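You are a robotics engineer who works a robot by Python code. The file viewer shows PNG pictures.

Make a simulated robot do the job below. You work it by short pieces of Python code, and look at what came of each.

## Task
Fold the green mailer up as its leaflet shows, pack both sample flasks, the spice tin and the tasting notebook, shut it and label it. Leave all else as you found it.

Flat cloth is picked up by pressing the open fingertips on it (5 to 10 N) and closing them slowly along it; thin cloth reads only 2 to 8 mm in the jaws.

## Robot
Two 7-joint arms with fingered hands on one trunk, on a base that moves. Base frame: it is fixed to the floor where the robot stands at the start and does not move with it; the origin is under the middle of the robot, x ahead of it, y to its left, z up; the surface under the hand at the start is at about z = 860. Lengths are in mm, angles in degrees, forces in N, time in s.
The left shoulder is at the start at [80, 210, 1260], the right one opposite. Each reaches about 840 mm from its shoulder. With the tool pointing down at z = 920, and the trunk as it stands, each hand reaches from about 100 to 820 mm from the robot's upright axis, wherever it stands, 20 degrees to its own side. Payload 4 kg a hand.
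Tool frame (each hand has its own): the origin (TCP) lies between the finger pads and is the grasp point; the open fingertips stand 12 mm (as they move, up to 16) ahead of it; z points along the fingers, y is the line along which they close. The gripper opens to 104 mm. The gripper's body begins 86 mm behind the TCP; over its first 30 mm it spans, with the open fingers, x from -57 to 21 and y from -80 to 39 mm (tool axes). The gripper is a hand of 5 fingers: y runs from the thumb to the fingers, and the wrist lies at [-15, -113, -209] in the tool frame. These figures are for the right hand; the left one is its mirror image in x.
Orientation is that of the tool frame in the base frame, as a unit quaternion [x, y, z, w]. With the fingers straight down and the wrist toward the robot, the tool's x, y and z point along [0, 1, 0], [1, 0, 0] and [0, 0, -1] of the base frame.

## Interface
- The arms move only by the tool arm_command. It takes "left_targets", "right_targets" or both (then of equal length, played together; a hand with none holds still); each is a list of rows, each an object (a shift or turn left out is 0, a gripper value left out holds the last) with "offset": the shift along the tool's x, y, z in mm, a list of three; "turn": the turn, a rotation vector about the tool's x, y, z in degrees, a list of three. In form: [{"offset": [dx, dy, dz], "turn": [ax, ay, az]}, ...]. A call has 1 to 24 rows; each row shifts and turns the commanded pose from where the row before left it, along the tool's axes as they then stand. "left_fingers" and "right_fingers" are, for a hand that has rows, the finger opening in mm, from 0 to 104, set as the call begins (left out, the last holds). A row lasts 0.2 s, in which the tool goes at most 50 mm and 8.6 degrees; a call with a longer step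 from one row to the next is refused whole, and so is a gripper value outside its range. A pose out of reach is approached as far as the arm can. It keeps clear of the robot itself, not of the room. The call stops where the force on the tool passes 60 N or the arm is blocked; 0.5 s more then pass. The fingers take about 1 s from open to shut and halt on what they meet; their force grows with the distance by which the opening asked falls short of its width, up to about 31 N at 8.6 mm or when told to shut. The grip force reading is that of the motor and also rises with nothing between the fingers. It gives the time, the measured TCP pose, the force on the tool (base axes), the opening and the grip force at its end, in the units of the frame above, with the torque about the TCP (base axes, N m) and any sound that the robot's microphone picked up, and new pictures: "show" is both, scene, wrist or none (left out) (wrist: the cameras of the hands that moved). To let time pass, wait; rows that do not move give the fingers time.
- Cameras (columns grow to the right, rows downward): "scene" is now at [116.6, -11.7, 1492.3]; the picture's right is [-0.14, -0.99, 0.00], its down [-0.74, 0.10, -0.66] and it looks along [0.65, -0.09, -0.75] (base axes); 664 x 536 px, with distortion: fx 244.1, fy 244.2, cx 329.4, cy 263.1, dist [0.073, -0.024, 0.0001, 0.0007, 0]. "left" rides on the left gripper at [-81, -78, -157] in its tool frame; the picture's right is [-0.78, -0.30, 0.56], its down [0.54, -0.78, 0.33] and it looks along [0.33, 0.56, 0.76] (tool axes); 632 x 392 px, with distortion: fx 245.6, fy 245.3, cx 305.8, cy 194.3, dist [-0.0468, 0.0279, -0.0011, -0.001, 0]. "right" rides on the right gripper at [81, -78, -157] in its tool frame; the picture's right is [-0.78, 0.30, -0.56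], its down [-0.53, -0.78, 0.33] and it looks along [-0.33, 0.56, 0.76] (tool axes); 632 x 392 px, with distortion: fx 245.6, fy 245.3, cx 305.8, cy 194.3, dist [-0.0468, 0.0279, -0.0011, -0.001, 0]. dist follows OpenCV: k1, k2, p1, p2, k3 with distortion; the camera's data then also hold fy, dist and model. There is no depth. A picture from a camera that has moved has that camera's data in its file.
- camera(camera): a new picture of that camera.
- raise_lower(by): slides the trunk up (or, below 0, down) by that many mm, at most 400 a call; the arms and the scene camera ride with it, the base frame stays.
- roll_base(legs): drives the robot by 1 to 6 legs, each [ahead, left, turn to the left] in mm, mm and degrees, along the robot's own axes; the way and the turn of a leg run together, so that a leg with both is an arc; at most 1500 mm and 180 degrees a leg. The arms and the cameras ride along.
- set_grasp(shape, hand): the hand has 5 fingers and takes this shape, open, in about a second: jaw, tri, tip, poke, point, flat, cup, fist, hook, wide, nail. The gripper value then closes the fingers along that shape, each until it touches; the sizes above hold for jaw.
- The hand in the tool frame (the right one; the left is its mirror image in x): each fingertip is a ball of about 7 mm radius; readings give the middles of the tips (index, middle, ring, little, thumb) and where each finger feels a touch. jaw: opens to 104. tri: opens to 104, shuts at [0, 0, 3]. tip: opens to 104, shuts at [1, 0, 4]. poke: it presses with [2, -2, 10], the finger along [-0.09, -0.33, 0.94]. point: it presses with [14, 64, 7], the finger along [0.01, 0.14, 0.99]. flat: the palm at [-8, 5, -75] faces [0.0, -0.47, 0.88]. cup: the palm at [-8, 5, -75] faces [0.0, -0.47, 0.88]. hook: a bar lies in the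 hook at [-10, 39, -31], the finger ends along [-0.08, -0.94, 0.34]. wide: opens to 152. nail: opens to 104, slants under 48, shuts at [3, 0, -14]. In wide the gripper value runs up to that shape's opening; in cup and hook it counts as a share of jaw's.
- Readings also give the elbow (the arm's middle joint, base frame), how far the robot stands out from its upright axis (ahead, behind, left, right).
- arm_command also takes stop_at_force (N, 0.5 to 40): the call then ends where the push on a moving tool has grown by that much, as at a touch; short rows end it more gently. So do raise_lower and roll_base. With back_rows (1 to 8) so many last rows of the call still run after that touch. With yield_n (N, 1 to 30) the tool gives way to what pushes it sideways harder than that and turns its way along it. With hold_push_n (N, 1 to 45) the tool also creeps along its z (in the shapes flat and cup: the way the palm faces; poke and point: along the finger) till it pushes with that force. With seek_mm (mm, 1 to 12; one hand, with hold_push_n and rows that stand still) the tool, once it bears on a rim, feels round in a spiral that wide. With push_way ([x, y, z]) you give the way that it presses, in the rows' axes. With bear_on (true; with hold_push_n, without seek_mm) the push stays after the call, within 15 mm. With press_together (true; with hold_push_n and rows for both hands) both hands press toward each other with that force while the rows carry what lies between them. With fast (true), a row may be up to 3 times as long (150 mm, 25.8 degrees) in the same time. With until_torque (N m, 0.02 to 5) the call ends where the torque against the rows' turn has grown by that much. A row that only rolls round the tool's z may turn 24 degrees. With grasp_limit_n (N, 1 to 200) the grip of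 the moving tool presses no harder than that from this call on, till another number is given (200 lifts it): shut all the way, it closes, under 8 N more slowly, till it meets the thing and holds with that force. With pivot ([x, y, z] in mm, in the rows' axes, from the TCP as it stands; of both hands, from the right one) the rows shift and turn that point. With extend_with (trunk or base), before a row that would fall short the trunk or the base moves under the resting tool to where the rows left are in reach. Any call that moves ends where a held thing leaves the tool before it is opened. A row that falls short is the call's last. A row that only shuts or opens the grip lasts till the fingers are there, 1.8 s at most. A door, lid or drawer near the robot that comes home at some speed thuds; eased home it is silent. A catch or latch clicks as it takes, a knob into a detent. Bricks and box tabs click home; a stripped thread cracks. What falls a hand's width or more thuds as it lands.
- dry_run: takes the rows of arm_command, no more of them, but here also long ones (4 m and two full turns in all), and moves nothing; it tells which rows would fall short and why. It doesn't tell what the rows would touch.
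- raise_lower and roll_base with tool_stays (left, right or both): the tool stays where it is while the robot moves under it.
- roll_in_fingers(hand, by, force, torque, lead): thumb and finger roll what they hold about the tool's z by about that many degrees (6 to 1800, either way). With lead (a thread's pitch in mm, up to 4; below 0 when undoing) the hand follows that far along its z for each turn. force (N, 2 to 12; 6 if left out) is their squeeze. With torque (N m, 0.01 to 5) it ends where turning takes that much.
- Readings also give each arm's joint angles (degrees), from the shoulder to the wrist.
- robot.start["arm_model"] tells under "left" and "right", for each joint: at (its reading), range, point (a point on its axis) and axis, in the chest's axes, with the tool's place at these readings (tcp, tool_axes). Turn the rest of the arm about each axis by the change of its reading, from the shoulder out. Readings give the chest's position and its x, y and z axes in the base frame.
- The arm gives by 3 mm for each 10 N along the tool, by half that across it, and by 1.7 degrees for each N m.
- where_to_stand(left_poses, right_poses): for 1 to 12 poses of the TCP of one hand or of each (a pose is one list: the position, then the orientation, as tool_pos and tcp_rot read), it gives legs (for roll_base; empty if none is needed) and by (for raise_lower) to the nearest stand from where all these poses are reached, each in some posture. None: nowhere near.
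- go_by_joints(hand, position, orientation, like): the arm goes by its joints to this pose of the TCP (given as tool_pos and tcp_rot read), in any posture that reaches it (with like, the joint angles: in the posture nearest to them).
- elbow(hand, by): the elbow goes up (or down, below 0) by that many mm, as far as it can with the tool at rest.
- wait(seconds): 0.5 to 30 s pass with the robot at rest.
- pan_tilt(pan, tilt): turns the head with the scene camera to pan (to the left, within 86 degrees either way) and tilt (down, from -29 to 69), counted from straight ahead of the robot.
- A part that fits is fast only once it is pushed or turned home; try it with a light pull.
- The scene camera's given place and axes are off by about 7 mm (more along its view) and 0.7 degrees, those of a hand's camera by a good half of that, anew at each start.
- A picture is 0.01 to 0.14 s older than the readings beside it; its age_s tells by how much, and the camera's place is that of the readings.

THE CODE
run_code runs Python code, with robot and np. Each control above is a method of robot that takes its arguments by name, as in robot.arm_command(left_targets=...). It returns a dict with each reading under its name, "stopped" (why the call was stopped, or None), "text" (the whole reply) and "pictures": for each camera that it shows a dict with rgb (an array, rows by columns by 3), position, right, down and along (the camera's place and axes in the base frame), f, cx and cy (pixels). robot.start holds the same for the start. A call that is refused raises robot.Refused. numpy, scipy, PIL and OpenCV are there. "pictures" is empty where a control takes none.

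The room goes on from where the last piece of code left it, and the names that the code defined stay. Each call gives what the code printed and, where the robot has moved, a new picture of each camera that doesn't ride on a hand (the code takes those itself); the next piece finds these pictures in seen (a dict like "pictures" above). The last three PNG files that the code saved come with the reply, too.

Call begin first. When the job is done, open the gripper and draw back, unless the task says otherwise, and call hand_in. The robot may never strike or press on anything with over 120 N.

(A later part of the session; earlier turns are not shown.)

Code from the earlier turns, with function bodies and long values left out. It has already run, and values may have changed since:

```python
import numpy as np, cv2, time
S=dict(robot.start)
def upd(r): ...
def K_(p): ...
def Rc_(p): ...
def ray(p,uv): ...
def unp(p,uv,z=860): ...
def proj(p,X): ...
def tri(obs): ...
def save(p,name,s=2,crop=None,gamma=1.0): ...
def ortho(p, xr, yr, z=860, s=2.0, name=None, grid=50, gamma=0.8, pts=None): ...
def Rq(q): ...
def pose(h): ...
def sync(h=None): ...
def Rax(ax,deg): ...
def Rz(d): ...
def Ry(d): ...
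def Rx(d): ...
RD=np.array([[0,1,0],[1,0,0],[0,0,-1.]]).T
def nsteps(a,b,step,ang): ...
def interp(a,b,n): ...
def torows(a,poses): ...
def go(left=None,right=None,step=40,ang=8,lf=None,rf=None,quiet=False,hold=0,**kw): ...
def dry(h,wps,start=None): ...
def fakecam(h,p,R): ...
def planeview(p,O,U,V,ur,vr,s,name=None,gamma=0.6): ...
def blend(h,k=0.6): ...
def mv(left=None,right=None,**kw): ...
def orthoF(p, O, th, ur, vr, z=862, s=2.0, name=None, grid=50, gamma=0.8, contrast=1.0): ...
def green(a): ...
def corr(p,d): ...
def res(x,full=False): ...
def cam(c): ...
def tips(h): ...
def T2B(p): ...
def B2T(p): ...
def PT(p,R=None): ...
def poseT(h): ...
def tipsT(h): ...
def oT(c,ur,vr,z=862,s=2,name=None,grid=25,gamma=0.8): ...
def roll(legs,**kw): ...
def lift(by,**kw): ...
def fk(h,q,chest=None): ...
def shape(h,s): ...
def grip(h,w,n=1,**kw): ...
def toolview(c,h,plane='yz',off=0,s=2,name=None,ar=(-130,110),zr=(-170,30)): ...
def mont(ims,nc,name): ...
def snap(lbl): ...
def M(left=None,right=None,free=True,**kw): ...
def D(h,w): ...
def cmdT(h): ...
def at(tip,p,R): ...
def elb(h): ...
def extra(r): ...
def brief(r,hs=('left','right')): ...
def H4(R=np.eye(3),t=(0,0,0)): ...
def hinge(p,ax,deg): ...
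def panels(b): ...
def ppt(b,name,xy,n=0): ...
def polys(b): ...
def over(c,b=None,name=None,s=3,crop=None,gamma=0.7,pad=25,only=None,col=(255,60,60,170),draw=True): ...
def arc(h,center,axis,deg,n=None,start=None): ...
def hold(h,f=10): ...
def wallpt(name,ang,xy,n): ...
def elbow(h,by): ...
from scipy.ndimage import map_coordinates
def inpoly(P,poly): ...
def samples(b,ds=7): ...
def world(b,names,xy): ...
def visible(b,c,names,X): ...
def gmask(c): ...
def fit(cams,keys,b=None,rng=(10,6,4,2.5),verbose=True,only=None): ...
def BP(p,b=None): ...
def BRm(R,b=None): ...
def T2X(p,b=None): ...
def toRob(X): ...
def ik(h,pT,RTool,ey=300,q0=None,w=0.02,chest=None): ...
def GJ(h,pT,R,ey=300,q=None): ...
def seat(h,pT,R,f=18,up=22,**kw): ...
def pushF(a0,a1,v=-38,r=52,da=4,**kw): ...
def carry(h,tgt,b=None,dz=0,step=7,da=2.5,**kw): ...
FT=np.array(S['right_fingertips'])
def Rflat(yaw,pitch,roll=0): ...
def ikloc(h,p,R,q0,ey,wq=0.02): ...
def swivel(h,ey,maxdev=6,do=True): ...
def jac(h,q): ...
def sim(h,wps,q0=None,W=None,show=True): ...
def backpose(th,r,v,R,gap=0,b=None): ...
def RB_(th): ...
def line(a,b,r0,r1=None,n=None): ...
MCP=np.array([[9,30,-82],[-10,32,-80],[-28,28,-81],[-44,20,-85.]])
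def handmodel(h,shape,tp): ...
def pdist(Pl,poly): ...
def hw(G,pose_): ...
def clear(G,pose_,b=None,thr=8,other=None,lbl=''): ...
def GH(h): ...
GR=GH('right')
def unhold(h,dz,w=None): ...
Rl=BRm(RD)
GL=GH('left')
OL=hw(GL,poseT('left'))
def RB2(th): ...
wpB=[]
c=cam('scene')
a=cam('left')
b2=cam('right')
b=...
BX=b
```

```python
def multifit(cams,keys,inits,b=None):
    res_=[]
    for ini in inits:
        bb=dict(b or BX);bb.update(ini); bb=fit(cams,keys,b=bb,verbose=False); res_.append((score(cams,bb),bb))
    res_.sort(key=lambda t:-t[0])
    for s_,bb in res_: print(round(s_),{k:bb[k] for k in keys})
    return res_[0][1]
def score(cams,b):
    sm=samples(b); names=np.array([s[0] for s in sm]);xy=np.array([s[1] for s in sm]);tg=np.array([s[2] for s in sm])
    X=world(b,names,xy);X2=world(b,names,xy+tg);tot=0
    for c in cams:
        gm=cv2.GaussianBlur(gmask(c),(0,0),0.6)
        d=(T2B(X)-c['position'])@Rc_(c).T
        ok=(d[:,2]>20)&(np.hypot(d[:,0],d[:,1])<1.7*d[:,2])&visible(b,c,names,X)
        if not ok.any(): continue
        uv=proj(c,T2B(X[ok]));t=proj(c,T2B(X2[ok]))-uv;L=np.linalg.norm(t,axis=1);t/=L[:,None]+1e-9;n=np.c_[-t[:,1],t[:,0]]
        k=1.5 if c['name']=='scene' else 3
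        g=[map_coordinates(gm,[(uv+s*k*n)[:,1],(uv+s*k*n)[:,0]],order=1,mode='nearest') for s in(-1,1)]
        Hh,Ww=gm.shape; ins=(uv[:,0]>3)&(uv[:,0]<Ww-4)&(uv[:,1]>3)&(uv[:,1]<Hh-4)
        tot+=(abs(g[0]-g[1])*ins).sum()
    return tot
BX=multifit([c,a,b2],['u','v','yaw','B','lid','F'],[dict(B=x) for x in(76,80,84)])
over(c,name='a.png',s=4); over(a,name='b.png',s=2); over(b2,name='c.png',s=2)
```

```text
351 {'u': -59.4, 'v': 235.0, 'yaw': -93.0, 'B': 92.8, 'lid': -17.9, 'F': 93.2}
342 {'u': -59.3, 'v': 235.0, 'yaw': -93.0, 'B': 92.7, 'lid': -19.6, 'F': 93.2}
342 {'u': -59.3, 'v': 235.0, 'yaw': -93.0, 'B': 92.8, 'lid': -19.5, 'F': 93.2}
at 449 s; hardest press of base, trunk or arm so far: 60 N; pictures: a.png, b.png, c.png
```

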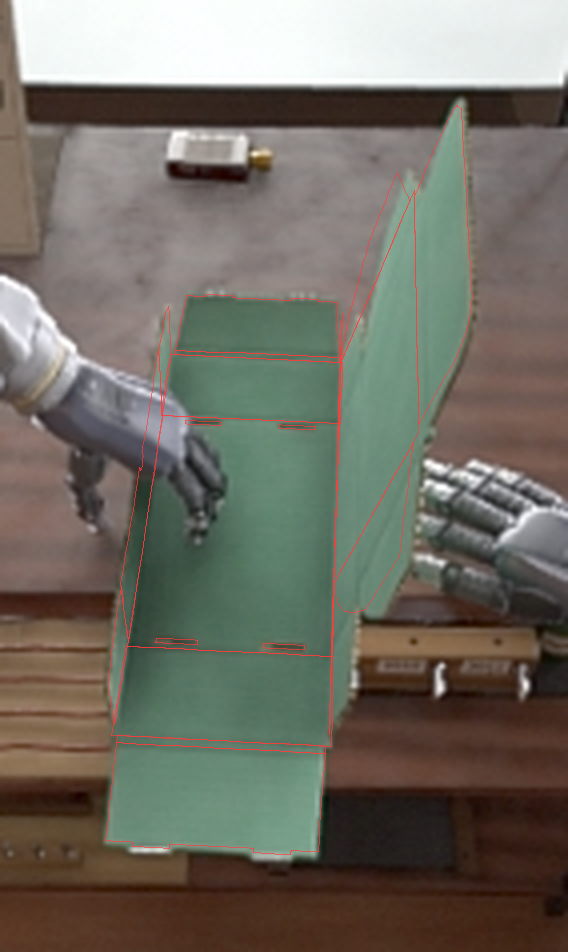

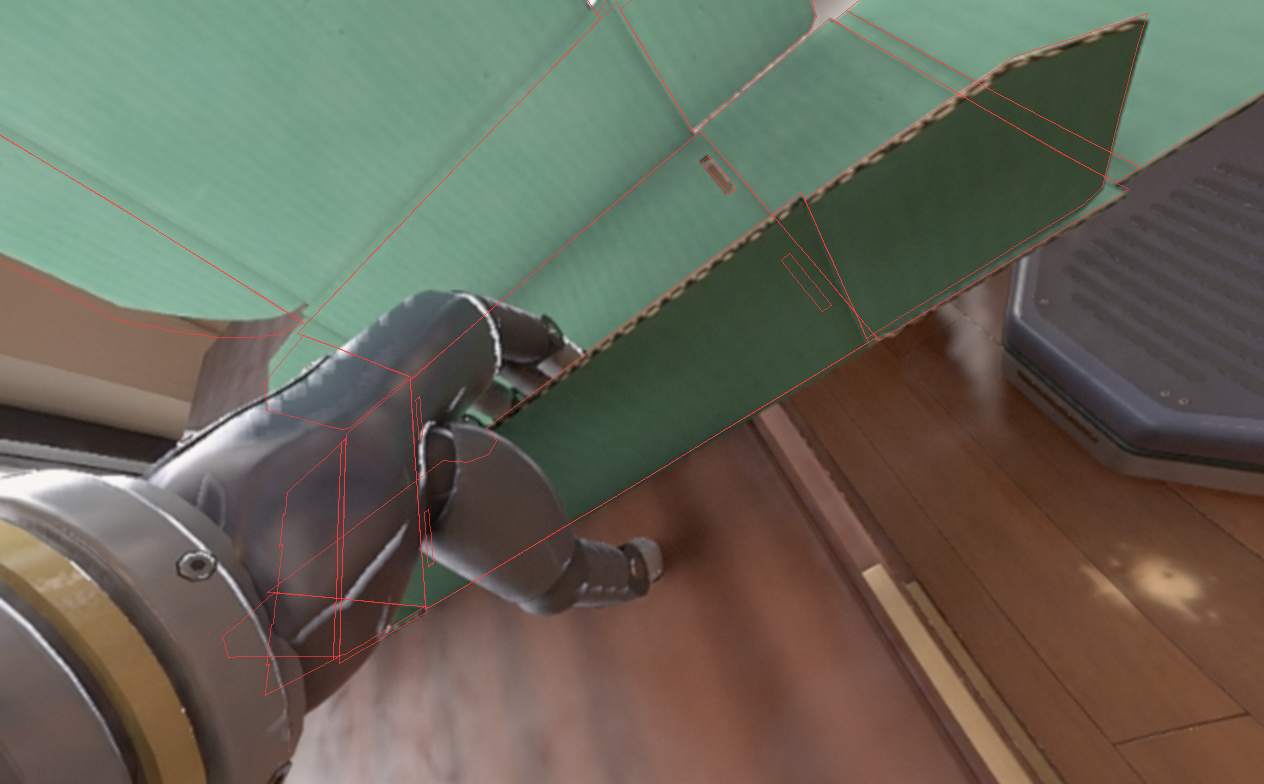

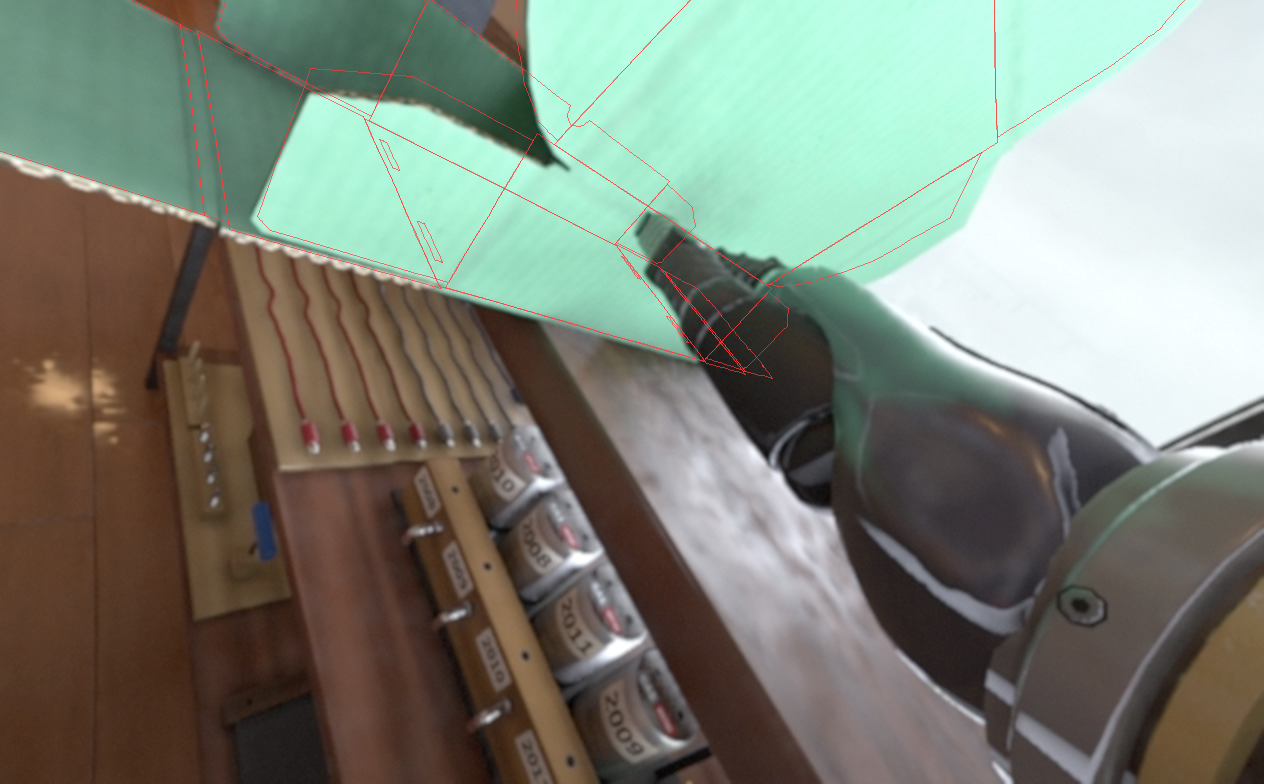

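```python
def scan(cams,keys,grids,b=None,top=4):
    import itertools
    b=dict(b or BX); out=[]
    for vals in itertools.product(*grids):
        bb=dict(b);bb.update(zip(keys,[float(v) for v in vals])); out.append((score(cams,bb),bb))
    out.sort(key=lambda t:-t[0]); print([(round(s_),[bb[k] for k in keys]) for s_,bb in out[:top]]); return out[0][1]
BX=scan([c,a,b2],['B','lid'],[np.arange(74,96,1.0),np.arange(-8,5,1.5)])
over(c,name='a.png',s=4); over(a,name='b.png',s=2); over(b2,name='c.png',s=2)
```

```text
[(410, [80.0, -0.5]), (410, [81.0, -2.0]), (410, [79.0, 1.0]), (409, [82.0, -3.5])]
at 449 s; hardest press of base, trunk or arm so far: 60 N; pictures: a.png, b.png, c.png
```

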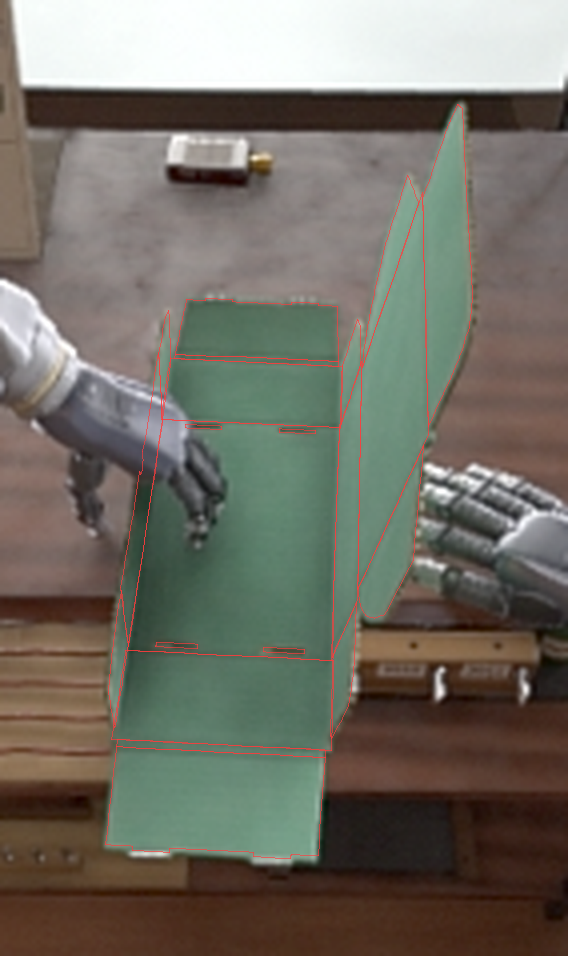

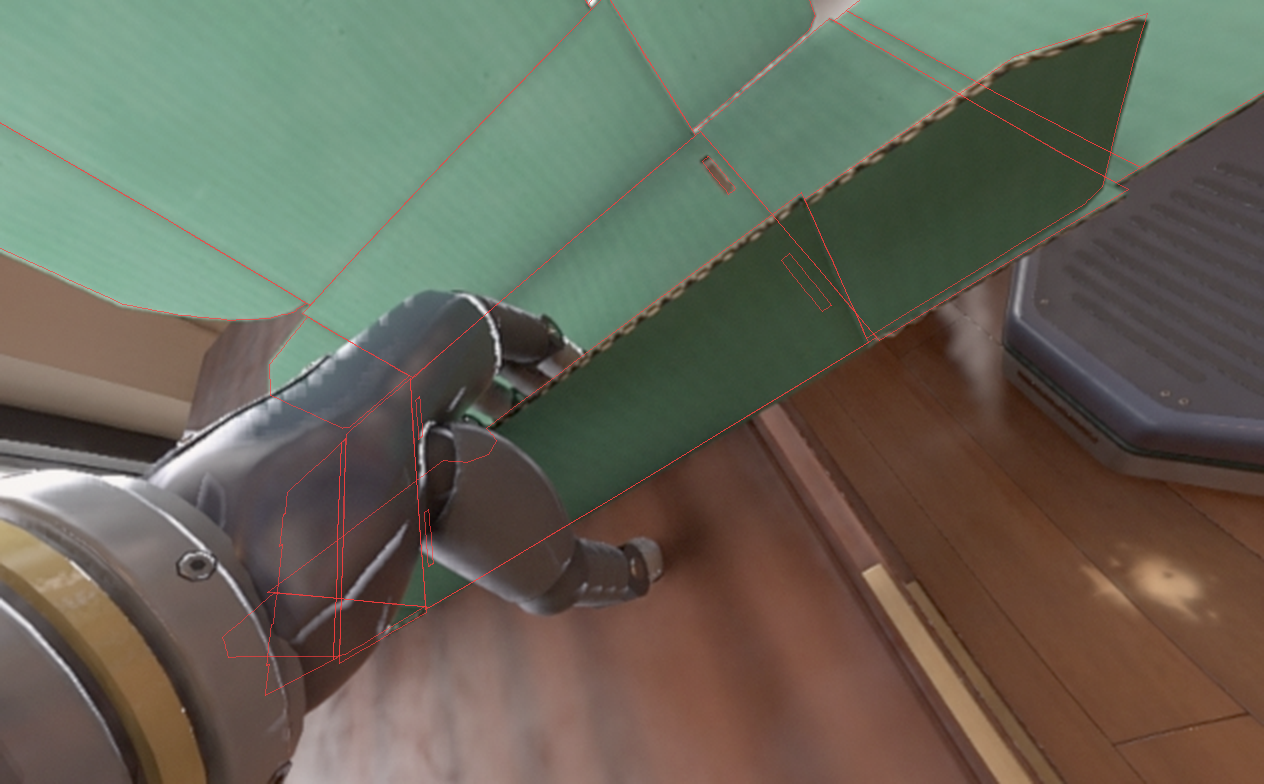

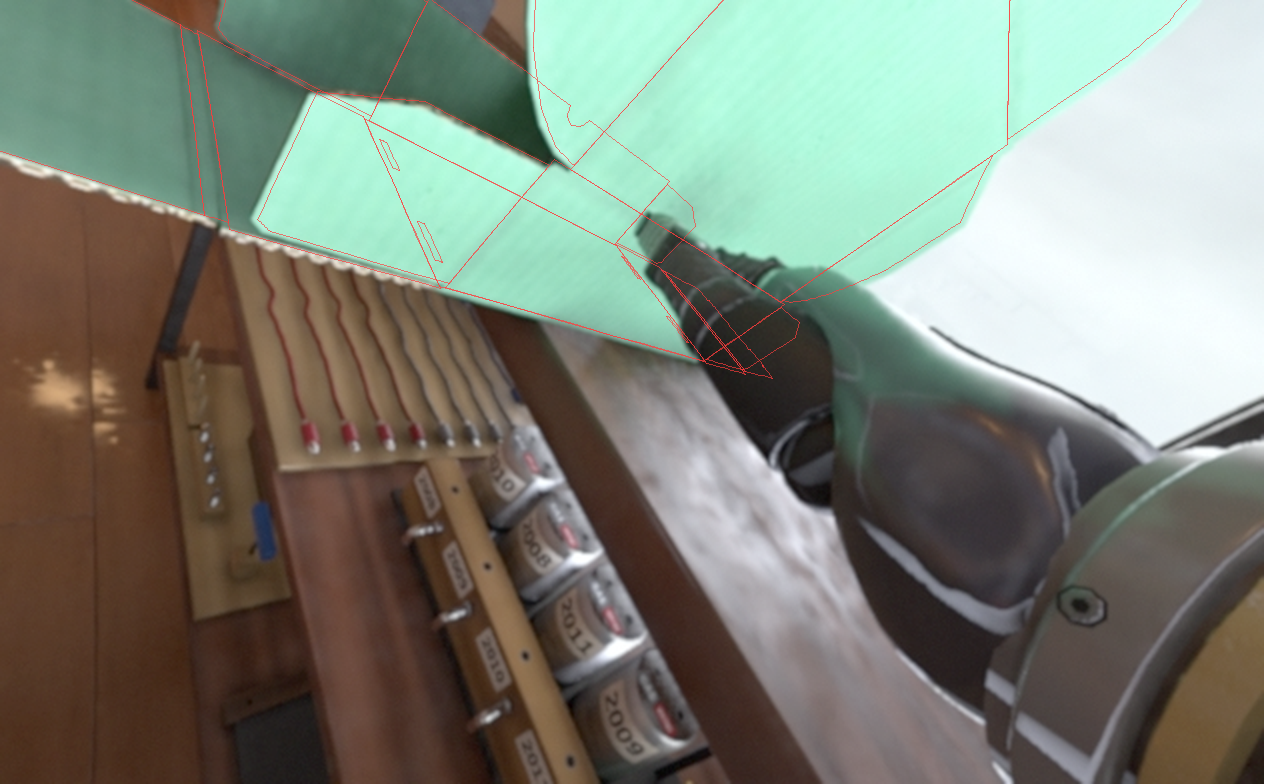

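```python
def RB2(th): return Rflat(np.interp(th,[50,90,120,135],[45,55,60,62]),np.interp(th,[50,90,120,135],[0,-10,-18,-24]))
b=dict(BX);b.update(B=131,lid=8); clear(GR,backpose(131,87,-45,RB2(131)),b,other=OL); clear(GL,poseT('left'),b)
r=M(right=[backpose(th,np.interp(th,[60,130],[95,87]),-45,RB2(th)) for th in np.linspace(72,130,18)],free=False,hold=2)
c=cam('scene');a=cam('left');b2=cam('right'); b=scan([c,a,b2],['B','lid'],[np.arange(122,136,1.0),np.arange(-2,12,2)]); over(a,b,name='b.png',s=2)
r=M(right=[backpose(th,90,-45,RB2(th)) for th in np.linspace(130,72,10)],free=False,hold=2)
c=cam('scene');a=cam('left');b2=cam('right'); BX=scan([c,a,b2],['B','lid'],[np.arange(80,96,1.0),np.arange(-3,5,1.5)]); over(b2,name='c.png',s=2)
```

```text
index-B:8 index-lid:5 middle-B:4 middle-lid:2
 wrist-tuck:-11 palm-lid:6 index-base:2 index-lid:7 index-table:4 middle-base:1 middle-lid:7 middle-table:3 ring-base:6 ring-table:8 thumb-table:2
  >> left_still pressing with: 16 | left_touch: [[-10.5, 37.8, 11.6], [7.6, 33.7, 11.1], -, -, -] | right_touch: [-, [-8.0, 113.5, -18.0], -, -, -]
t=453.3 
 R T=[-138.6  124.2  893.1] F=[ 0.06 -1.86  1.62] M=[ 0.21 -0.06 -0.16] w=0.1 g=0.1 el=[ 199. -146.  989.]
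   err right [ 0.05  0.74 -0.6 ] 0.7 q [-23.9, 29.1, 37.8, 80.4, 28.1, -89.1, -70.5]
[(406, [124.0, 10.0]), (404, [125.0, 8.0]), (404, [124.0, 8.0]), (401, [125.0, 6.0])]
  >> left_still pressing with: 16 | left_touch: [[-9.3, 36.0, 12.5], [8.0, 34.5, 11.5], -, -, -]
t=456.0 
 R T=[-149.5   61.1  878. ] F=[-0.03  0.07 -0.01] M=[-0.02 -0.   -0.05] w=0.1 g=0.0 el=[ 148. -169.  969.]
   err right [-0.89  1.6  -0.68] 0.3 q [-21.0, 17.3, 48.2, 83.6, 49.1, -81.6, -79.6]
[(659, [91.0, 1.5]), (659, [89.0, 3.0]), (655, [90.0, 1.5]), (653, [88.0, 4.5])]
at 456 s; hardest press of base, trunk or arm so far: 60 N; pictures: scene, b.png, c.png
```

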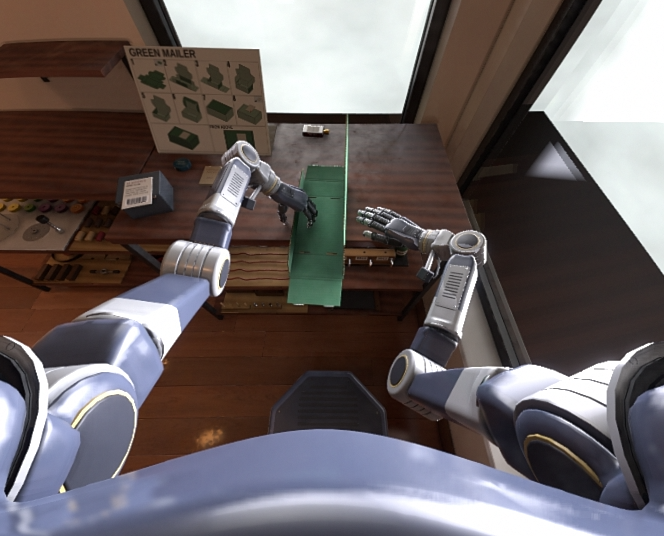

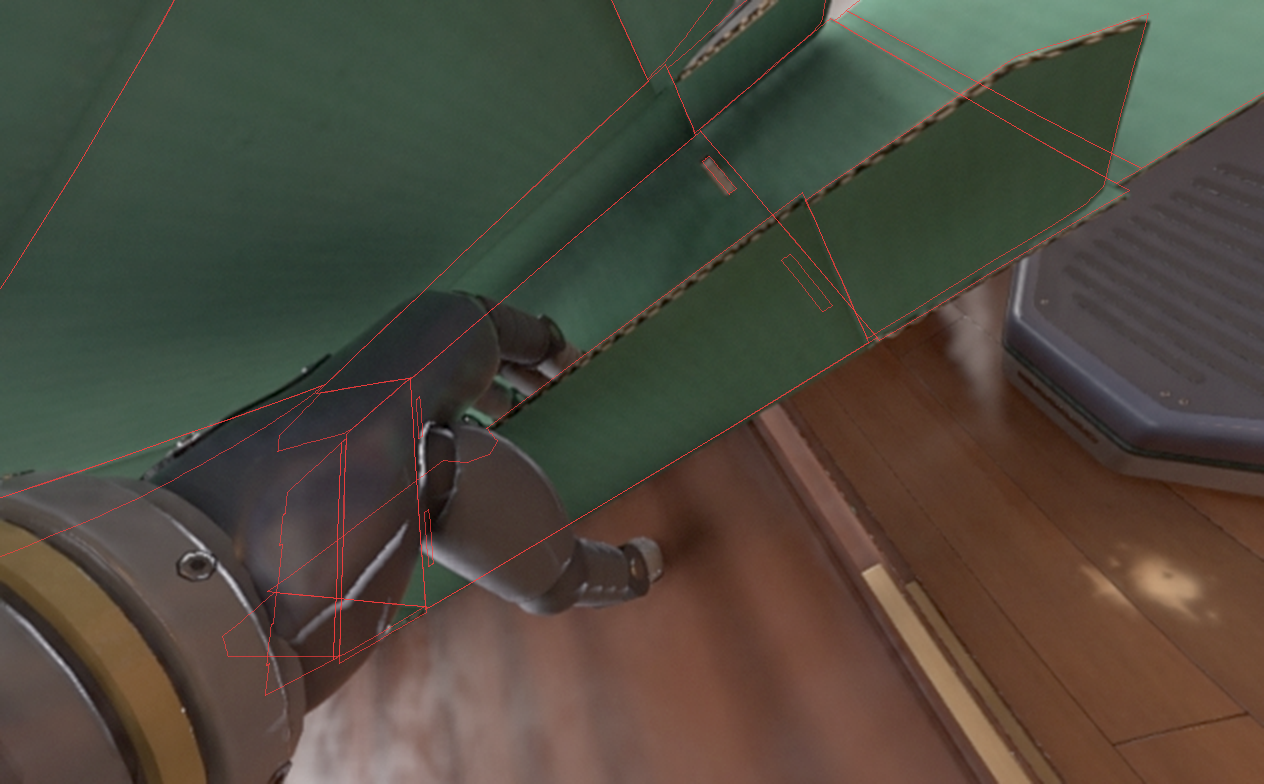

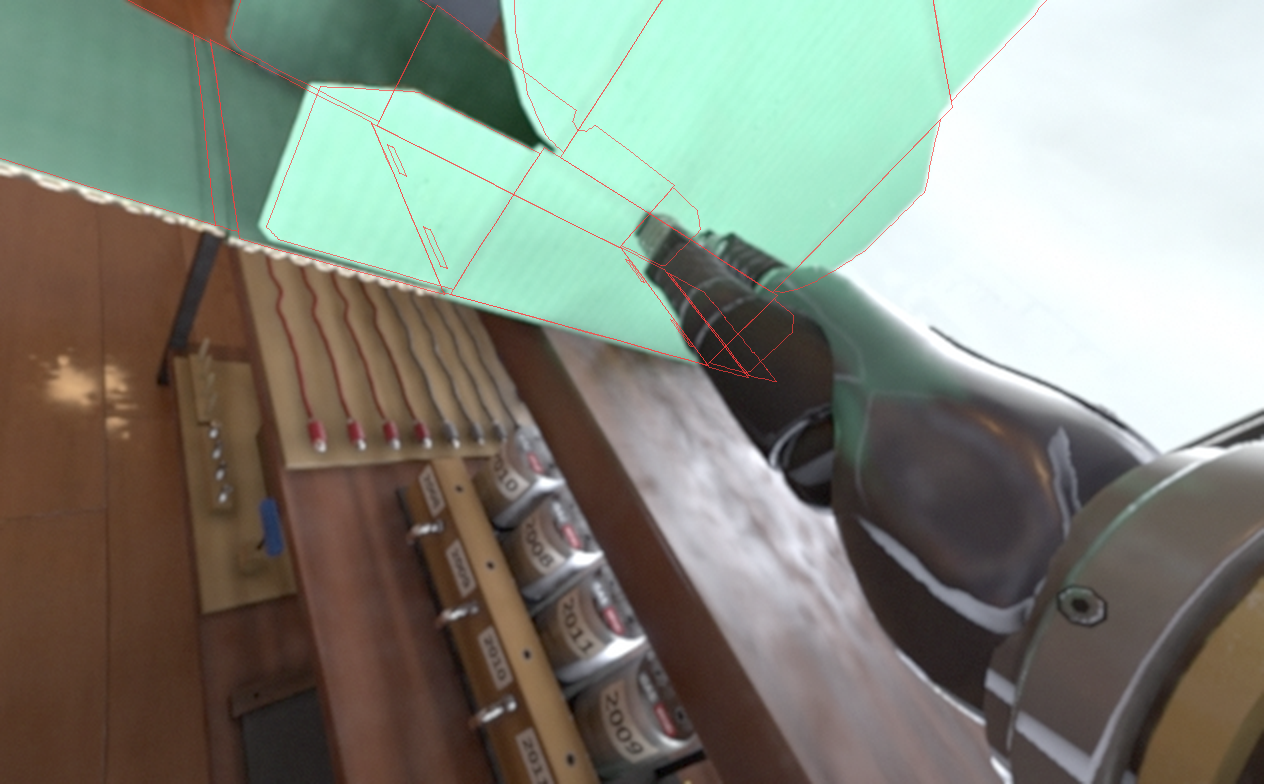

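```python
_hm=handmodel
def handmodel(h,shape,tp):
    G=_hm(h,shape,tp); tp=np.array(tp,float); sg=-1 if h=='left' else 1
    for i,nm in enumerate(['index','middle','ring','little']):
        m=MCP[i]*[sg,1,1]
        if tp[i][2]<-38 and tp[i][1]<8:
            x=tp[i][0]; zz=[-30,-27,-31,-42][i]; pip=np.array([x,[30,33,28,22][i],zz]);dip=np.array([x,3,zz-3])
            G[nm]=np.array(line(m,pip,9.5,9)+line(pip,dip,9,8.5)+line(dip,tp[i],8.5,7.5))
        elif np.linalg.norm(tp[i]-m)>[90,94,90,72][i] and shape in('flat','point','cup'):
            G[nm]=np.array(line(m,tp[i],9.5,8))
    return G
M(right=at(FT[1],[-215,20,960],Rflat(40,-15)),quiet=True)
shape('right','point'); PTT=np.array(S['right_fingertips']); print(PTT); GR=GH('right')
unhold('left',105,60)
Rl=BRm(RD)
M(left=(BP([-10,40,105]),Rl)); 
a=cam('left')
seat('left',BP([-10,40,0]),Rl,16); print(T2X(tipsT('left')))
GL=GH('left'); OL=hw(GL,poseT('left'))
c=cam('scene');a2=cam('left');b2=cam('right')
BX=fit([c,a,a2,b2],['u','v','yaw','B','lid','F'],rng=(3,2,1.5)); over(a,name='a.png',s=2);over(a2,name='b.png',s=2);over(b2,name='c.png',s=2)
```

```text
>> left_still pressing with: 16 | left_touch: [-, [7.6, 34.9, 11.5], -, -, -]
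  >> left_still pressing with: 16 | left_touch: [[-9.9, 36.9, 11.7], [8.3, 33.7, 11.6], -, -, -]
[[ 13.9  67.5  -1.9]
 [-10.   -7.5 -54.8]
 [-24.9 -10.9 -60.1]
 [-36.6  -9.7 -59.8]
 [ 17.7  33.8 -27.6]]
t=462.1 
 L T=[-21.2 240.7 963.9] F=[-0.03 -0.92 -0.1 ] M=[-0.01  0.01 -0.03] w=59.3 g=0.1 el=[ 367.  189. 1179.]
   err left [-2.67 -1.73 -1.1 ] 0.2 q [-5.0, 77.6, -15.2, 8.6, 52.0, -83.9, -89.2]
  >> left hand out of reach, approached as far as the arm can: row 2 (row 2: joint 4 at its end (1 is at the shoulder); short by 19.0 mm and 0.0 degrees)
  >> left hand out of reach, approached as far as the arm can: row 5 (row 5: joint 4 at its end (1 is at the shoulder); short by 3.0 mm and 0.0 degrees)
  >> left_still pressing with: 16 | left hand out of reach, approached as far as the arm can: row 2 (row 2: joint 4 at its end (1 is at the shoulder); short by 0.0 mm and 0.0 degrees)
t=464.9 
 L T=[-23.4 244.7 911.4] F=[ 0.01  0.04 -0.15] M=[-0.    0.01  0.01] w=59.3 g=0.3 el=[ 366.  186. 1169.]
[[ 24.5   29.72  46.86]
 [ 25.25  47.61  48.21]
 [ 25.62  63.56  52.13]
 [ 28.21  77.23  63.31]
 [-50.04  34.85  47.76]]
fit {'u': -59.3, 'v': 235.5, 'yaw': -93.4, 'B': 93.8, 'lid': -2.9, 'F': 94.1} med 0.45 n 1734
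at 465 s; hardest press of base, trunk or arm so far: 60 N; pictures: scene, a.png, b.png, c.png
```

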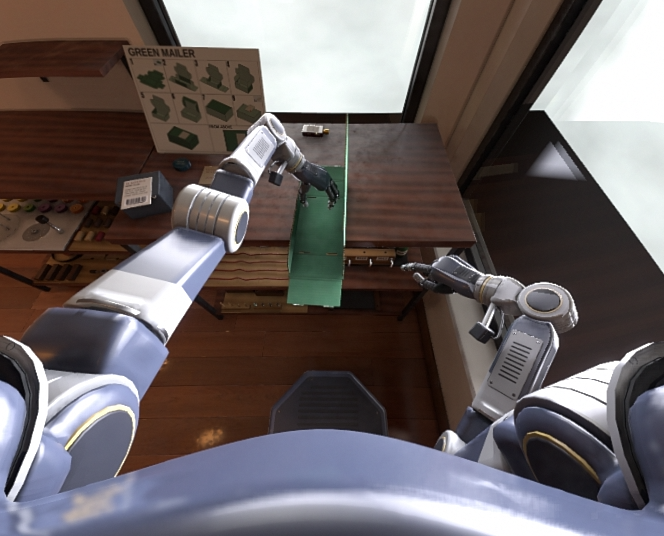

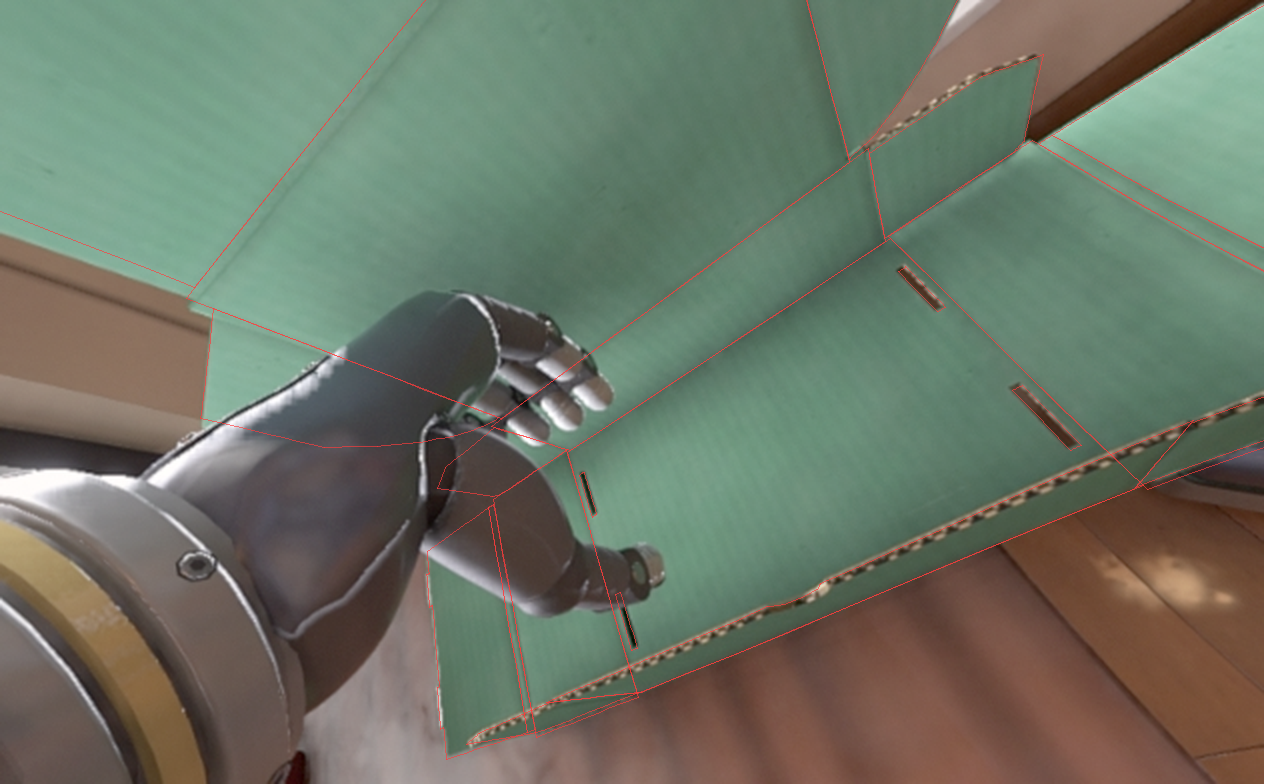

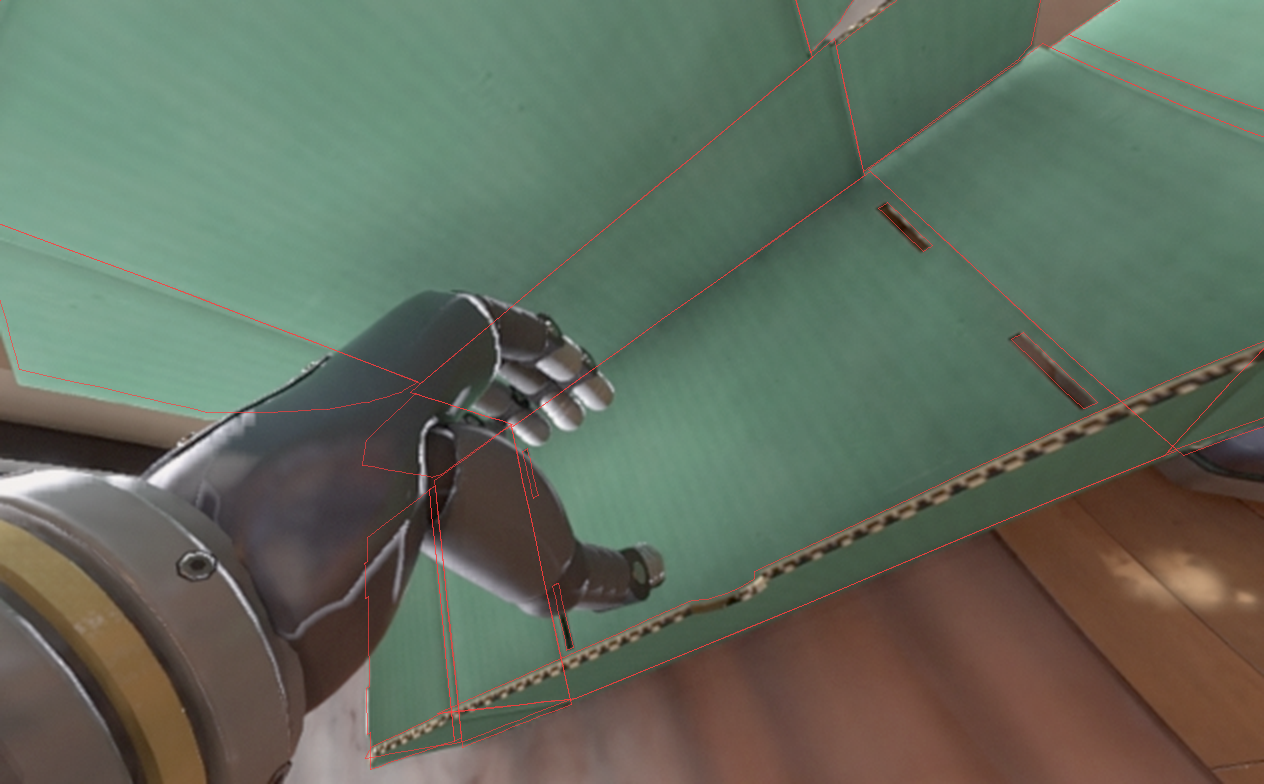

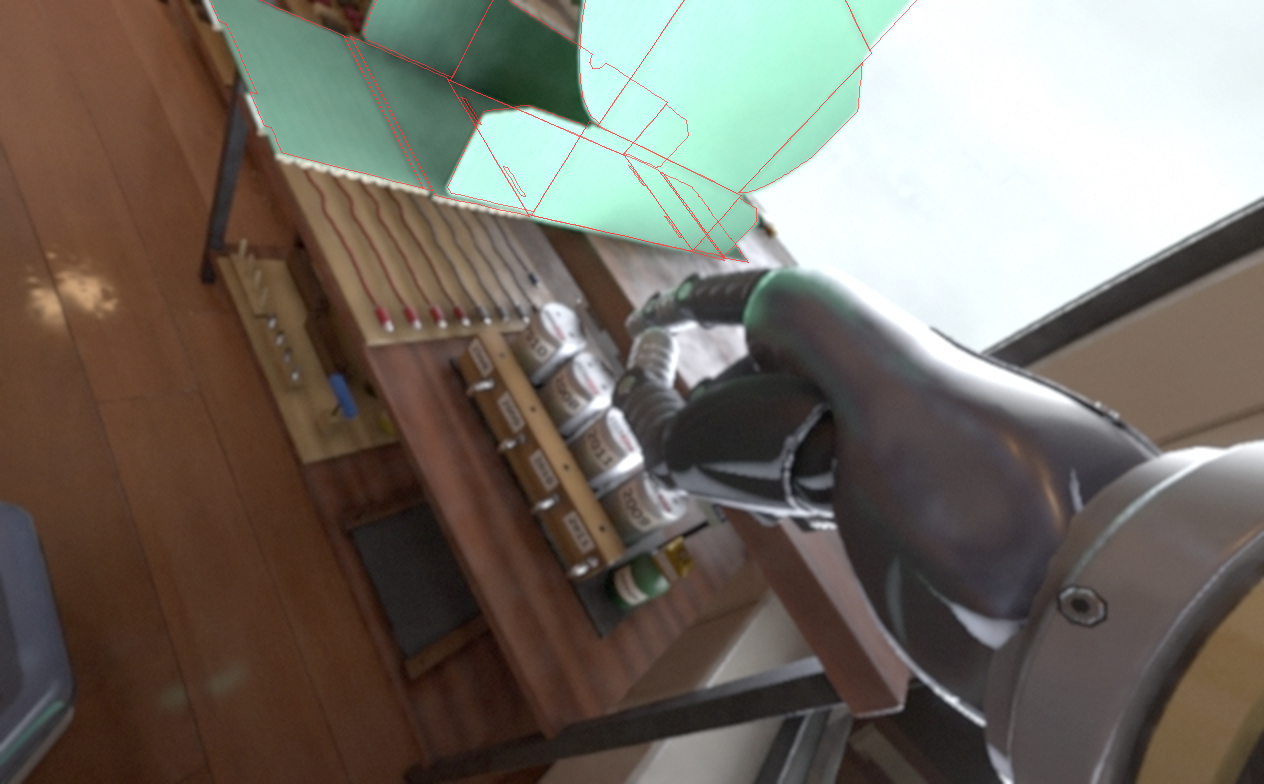

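```python
p,R=cmdT('left'); M(left=(p+[-15,0,50],None),quiet=True); blend('left',1)
M(right=at(PTT[0],[-240,40,990],Rz(40)@Ry(-20)@RD),quiet=True)
lift(-50,tool_stays='both')
r=roll([[40,0,0]],tool_stays='both')
M(left=(BP([-10,40,100]),Rl)); 
seat('left',BP([-10,40,0]),Rl,16); print(T2X(tipsT('left')))
GL=GH('left'); OL=hw(GL,poseT('left'))
c=cam('scene');a2=cam('left');b2=cam('right')
BX=fit([c,a2,b2],['u','v','yaw','B','lid','F'],rng=(3,2,1.5)); brief(S)
```

```text
[-72.9, 12.9, 1208.8] [-585.0, 255.0] None
base T [-627.38  208.04    0.  ] -0.3000000000000007 None [653.0, 270.0, 274.0, 404.0]
t=471.8 
 L T=[-18.1 244.4 959. ] F=[ 0.34  0.37 -0.2 ] M=[-0.    0.01 -0.01] w=59.3 g=0.1 el=[ 350.  210. 1077.]
   err left [ 0.94  1.18 -1.  ] 0.3 q [-1.4, 67.3, -15.0, 38.3, 51.1, -96.9, -74.8]
  >> left_touch: [-, [7.8, 36.5, 12.0], -, -, -]
  >> left_still pressing with: 16 | left_touch: [[-9.9, 39.8, 12.4], [6.8, 36.1, 12.0], -, -, [-3.8, -43.0, 11.6]]
t=475.9 
 L T=[-18.4 242.2 874.2] F=[-1.27  0.05 14.2 ] M=[ 0.14  0.17 -0.01] w=62.8 g=5.5 el=[ 334.  208. 1055.]
[[ 28.06  33.86   9.9 ]
 [ 27.62  51.96  11.28]
 [ 28.28  68.34  14.85]
 [ 30.91  82.1   25.92]
 [-47.56  40.12  10.36]]
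fit {'u': -59.8, 'v': 237.2, 'yaw': -93.3, 'B': 94.2, 'lid': -3.4, 'F': 94.3} med 0.54 n 1233
t=475.9 
 L T=[-18.4 242.2 874.2] F=[-1.27  0.05 14.2 ] M=[ 0.14  0.17 -0.01] w=62.8 g=5.5 el=[ 334.  208. 1055.] 
 R T=[-279.7  -11.2  964.9] F=[ 0.2  -0.   -0.15] M=[0.01 0.   0.  ] w=0.1 g=0.1 el=[  76. -190.  910.]
at 476 s; hardest press of base, trunk or arm so far: 60 N; pictures: scene
```

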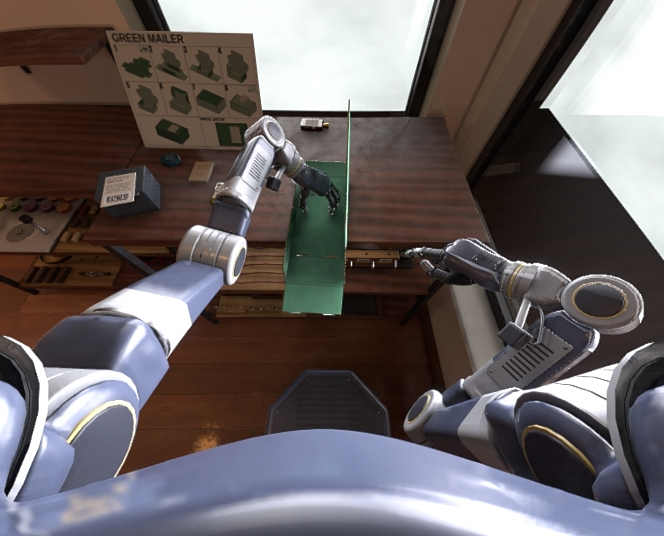

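```python
def Rpt(yaw,pit,b=None,side=-1):
    # yaw 0: pointing from the side flap toward the box middle
    return BRm(Rz(-90*side+yaw)@Ry(-pit)@RD,b)
def pp(name,ang,xy,n,R,tip,b=None,key=None):
    bb=dict(b or BX); bb[key or name]=ang
    return at(tip,ppt(bb,name,xy,n),R),bb
TI=PTT[0]
WF=[pp('F',a,(-76.5-58,-88),9,Rpt(28,25),TI) for a in (115,95,75,54)]
for w,b in WF: clear(GR,w,b,other=OL,lbl='F')
WB=[pp('B',a,(76.5+62,-92),9,Rpt(-28,25),TI) for a in (115,95,75,54)]
for w,b in WB: clear(GR,w,b,other=OL,lbl='B')
pre=at(TI,BP([0,-215,110]),Rpt(20,25)); pre2=at(TI,BP([0,-130,70]),Rpt(0,25))
o=sim('right',[at(TI,BP([120,-230,120]),Rpt(30,25)),pre]+[w for w,b in WF]+[pre2]+[w for w,b in WB])
```

```text
F palm-dR:5 index-F:-3
F index-F:0
F index-F:1
F index-F:0
B palm-dR:-2 index-B:-4 index-lid:-9 index-dR:-9 middle-eBR:-6 middle-dR:-6 ring-eBR:-9 little-eBR:0
B palm-dR:1 index-B:1 index-lid:1 index-dR:3 middle-eBR:-3 middle-dR:4 ring-eBR:-9 ring-dR:3 little-eBR:2
B index-B:1 index-lid:5 middle-eBR:-0 ring-eBR:-6 little-eBR:4
B index-B:0 index-lid:8 middle-eBR:3 ring-eBR:-3 little-eBR:8
  sim [ -4. -54.   5. 148.  40. -41. -41.] el [-177. -225. 1049.] err 0.0
  sim [ 33. -72. -54. 133. -18. -20. -38.] el [-176.  -66. 1129.] err 0.0
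  sim [ 62. -39. -71. 110.  -3. -40. -39.] el [-32. -47. 981.] err 0.0
  sim [ 64. -42. -75. 109.  -8. -39. -38.] el [-31. -31. 992.] err 0.0
  sim [ 66. -46. -77. 106. -12. -37. -37.] el [ -31.  -18. 1003.] err 0.0
  sim [ 67. -48. -78. 103. -15. -33. -37.] el [ -31.   -9. 1012.] err 0.0
  sim [ 62. -83. -54. 111. -37.   2. -31.] el [ -78.   49. 1185.] err 0.0
  sim [ 88. -96. -39.  90. -30.  38. -43.] el [  52.   88. 1257.] err 0.0
  sim [ 87. -97. -41.  95. -31.  34. -42.] el [  47.   87. 1262.] err 0.0
  sim [ 86. -96. -42.  99. -32.  30. -40.] el [  42.   87. 1258.] err 0.0
  sim [ 85. -94. -43. 102. -32.  25. -37.] el [  37.   88. 1244.] err 0.0
at 476 s; hardest press of base, trunk or arm so far: 60 N; pictures: none, as the robot has not moved
```

```python
def pinchwall(h,v=-5,zt=48,g=25):
    Rg=BRm(RD); f='lf' if h=='left' else 'rf'
    M(**{h:(BP([-73.5,v,108]),Rg),f:36},quiet=True)
    M(**{h:(BP([-73.5,v,zt]),Rg)},step=12,stop_at_force=4,quiet=True)
    r=grip(h,0,n=3,grasp_limit_n=g); brief(r,[h])
unhold('left',108,36)
pinchwall('left',v=-10)
c=cam('scene');a=cam('left'); BX=fit([c,a],['u','v','yaw'],rng=(8,5,3,2),only=['base','sL','sR','iL','iR','pL','pR'])
carry('left',(-50,212,-45),dz=0.5)
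c=cam('scene');a=cam('left'); BX=fit([c,a],['u','v','yaw'],rng=(14,8,5,3,2)); over(c,name='a.png',s=4); over(a,name='b.png',s=2)
```

```text
>> left_touch: [[-13.3, 2.1, 3.5], [11.4, 0.2, 4.4], [27.5, -1.9, -0.3], [41.7, -3.3, -11.6], [-3.6, -2.3, 2.4]]
t=483.9 
 L T=[-64.9 313.3 906.6] F=[-0.08 -0.07  0.21] M=[ 0.03 -0.01  0.  ] w=0.0 g=24.8 el=[ 300.  246. 1008.]
fit {'u': -57.1, 'v': 236.4, 'yaw': -88.3} med 0.38 n 364
  >> left_touch: [[-5.9, 4.5, 4.1], [9.5, 0.6, 3.7], [26.2, -2.5, 0.9], -, [0.2, 1.2, 3.6]]
t=488.1 
 L T=[-107.3  260.7  907.9] F=[-0.24 -0.35 -0.3 ] M=[-0.01 -0.02 -0.06] w=0.0 g=24.5 el=[218. 216. 944.]
   err left [ 0.7  -1.21  0.24] 0.5 q [0.5, 31.7, -12.7, 90.7, 28.5, -89.9, -29.4]
fit {'u': -43.0, 'v': 215.9, 'yaw': -41.3} med 0.57 n 713
at 488 s; hardest press of base, trunk or arm so far: 60 N; pictures: scene, a.png, b.png
```

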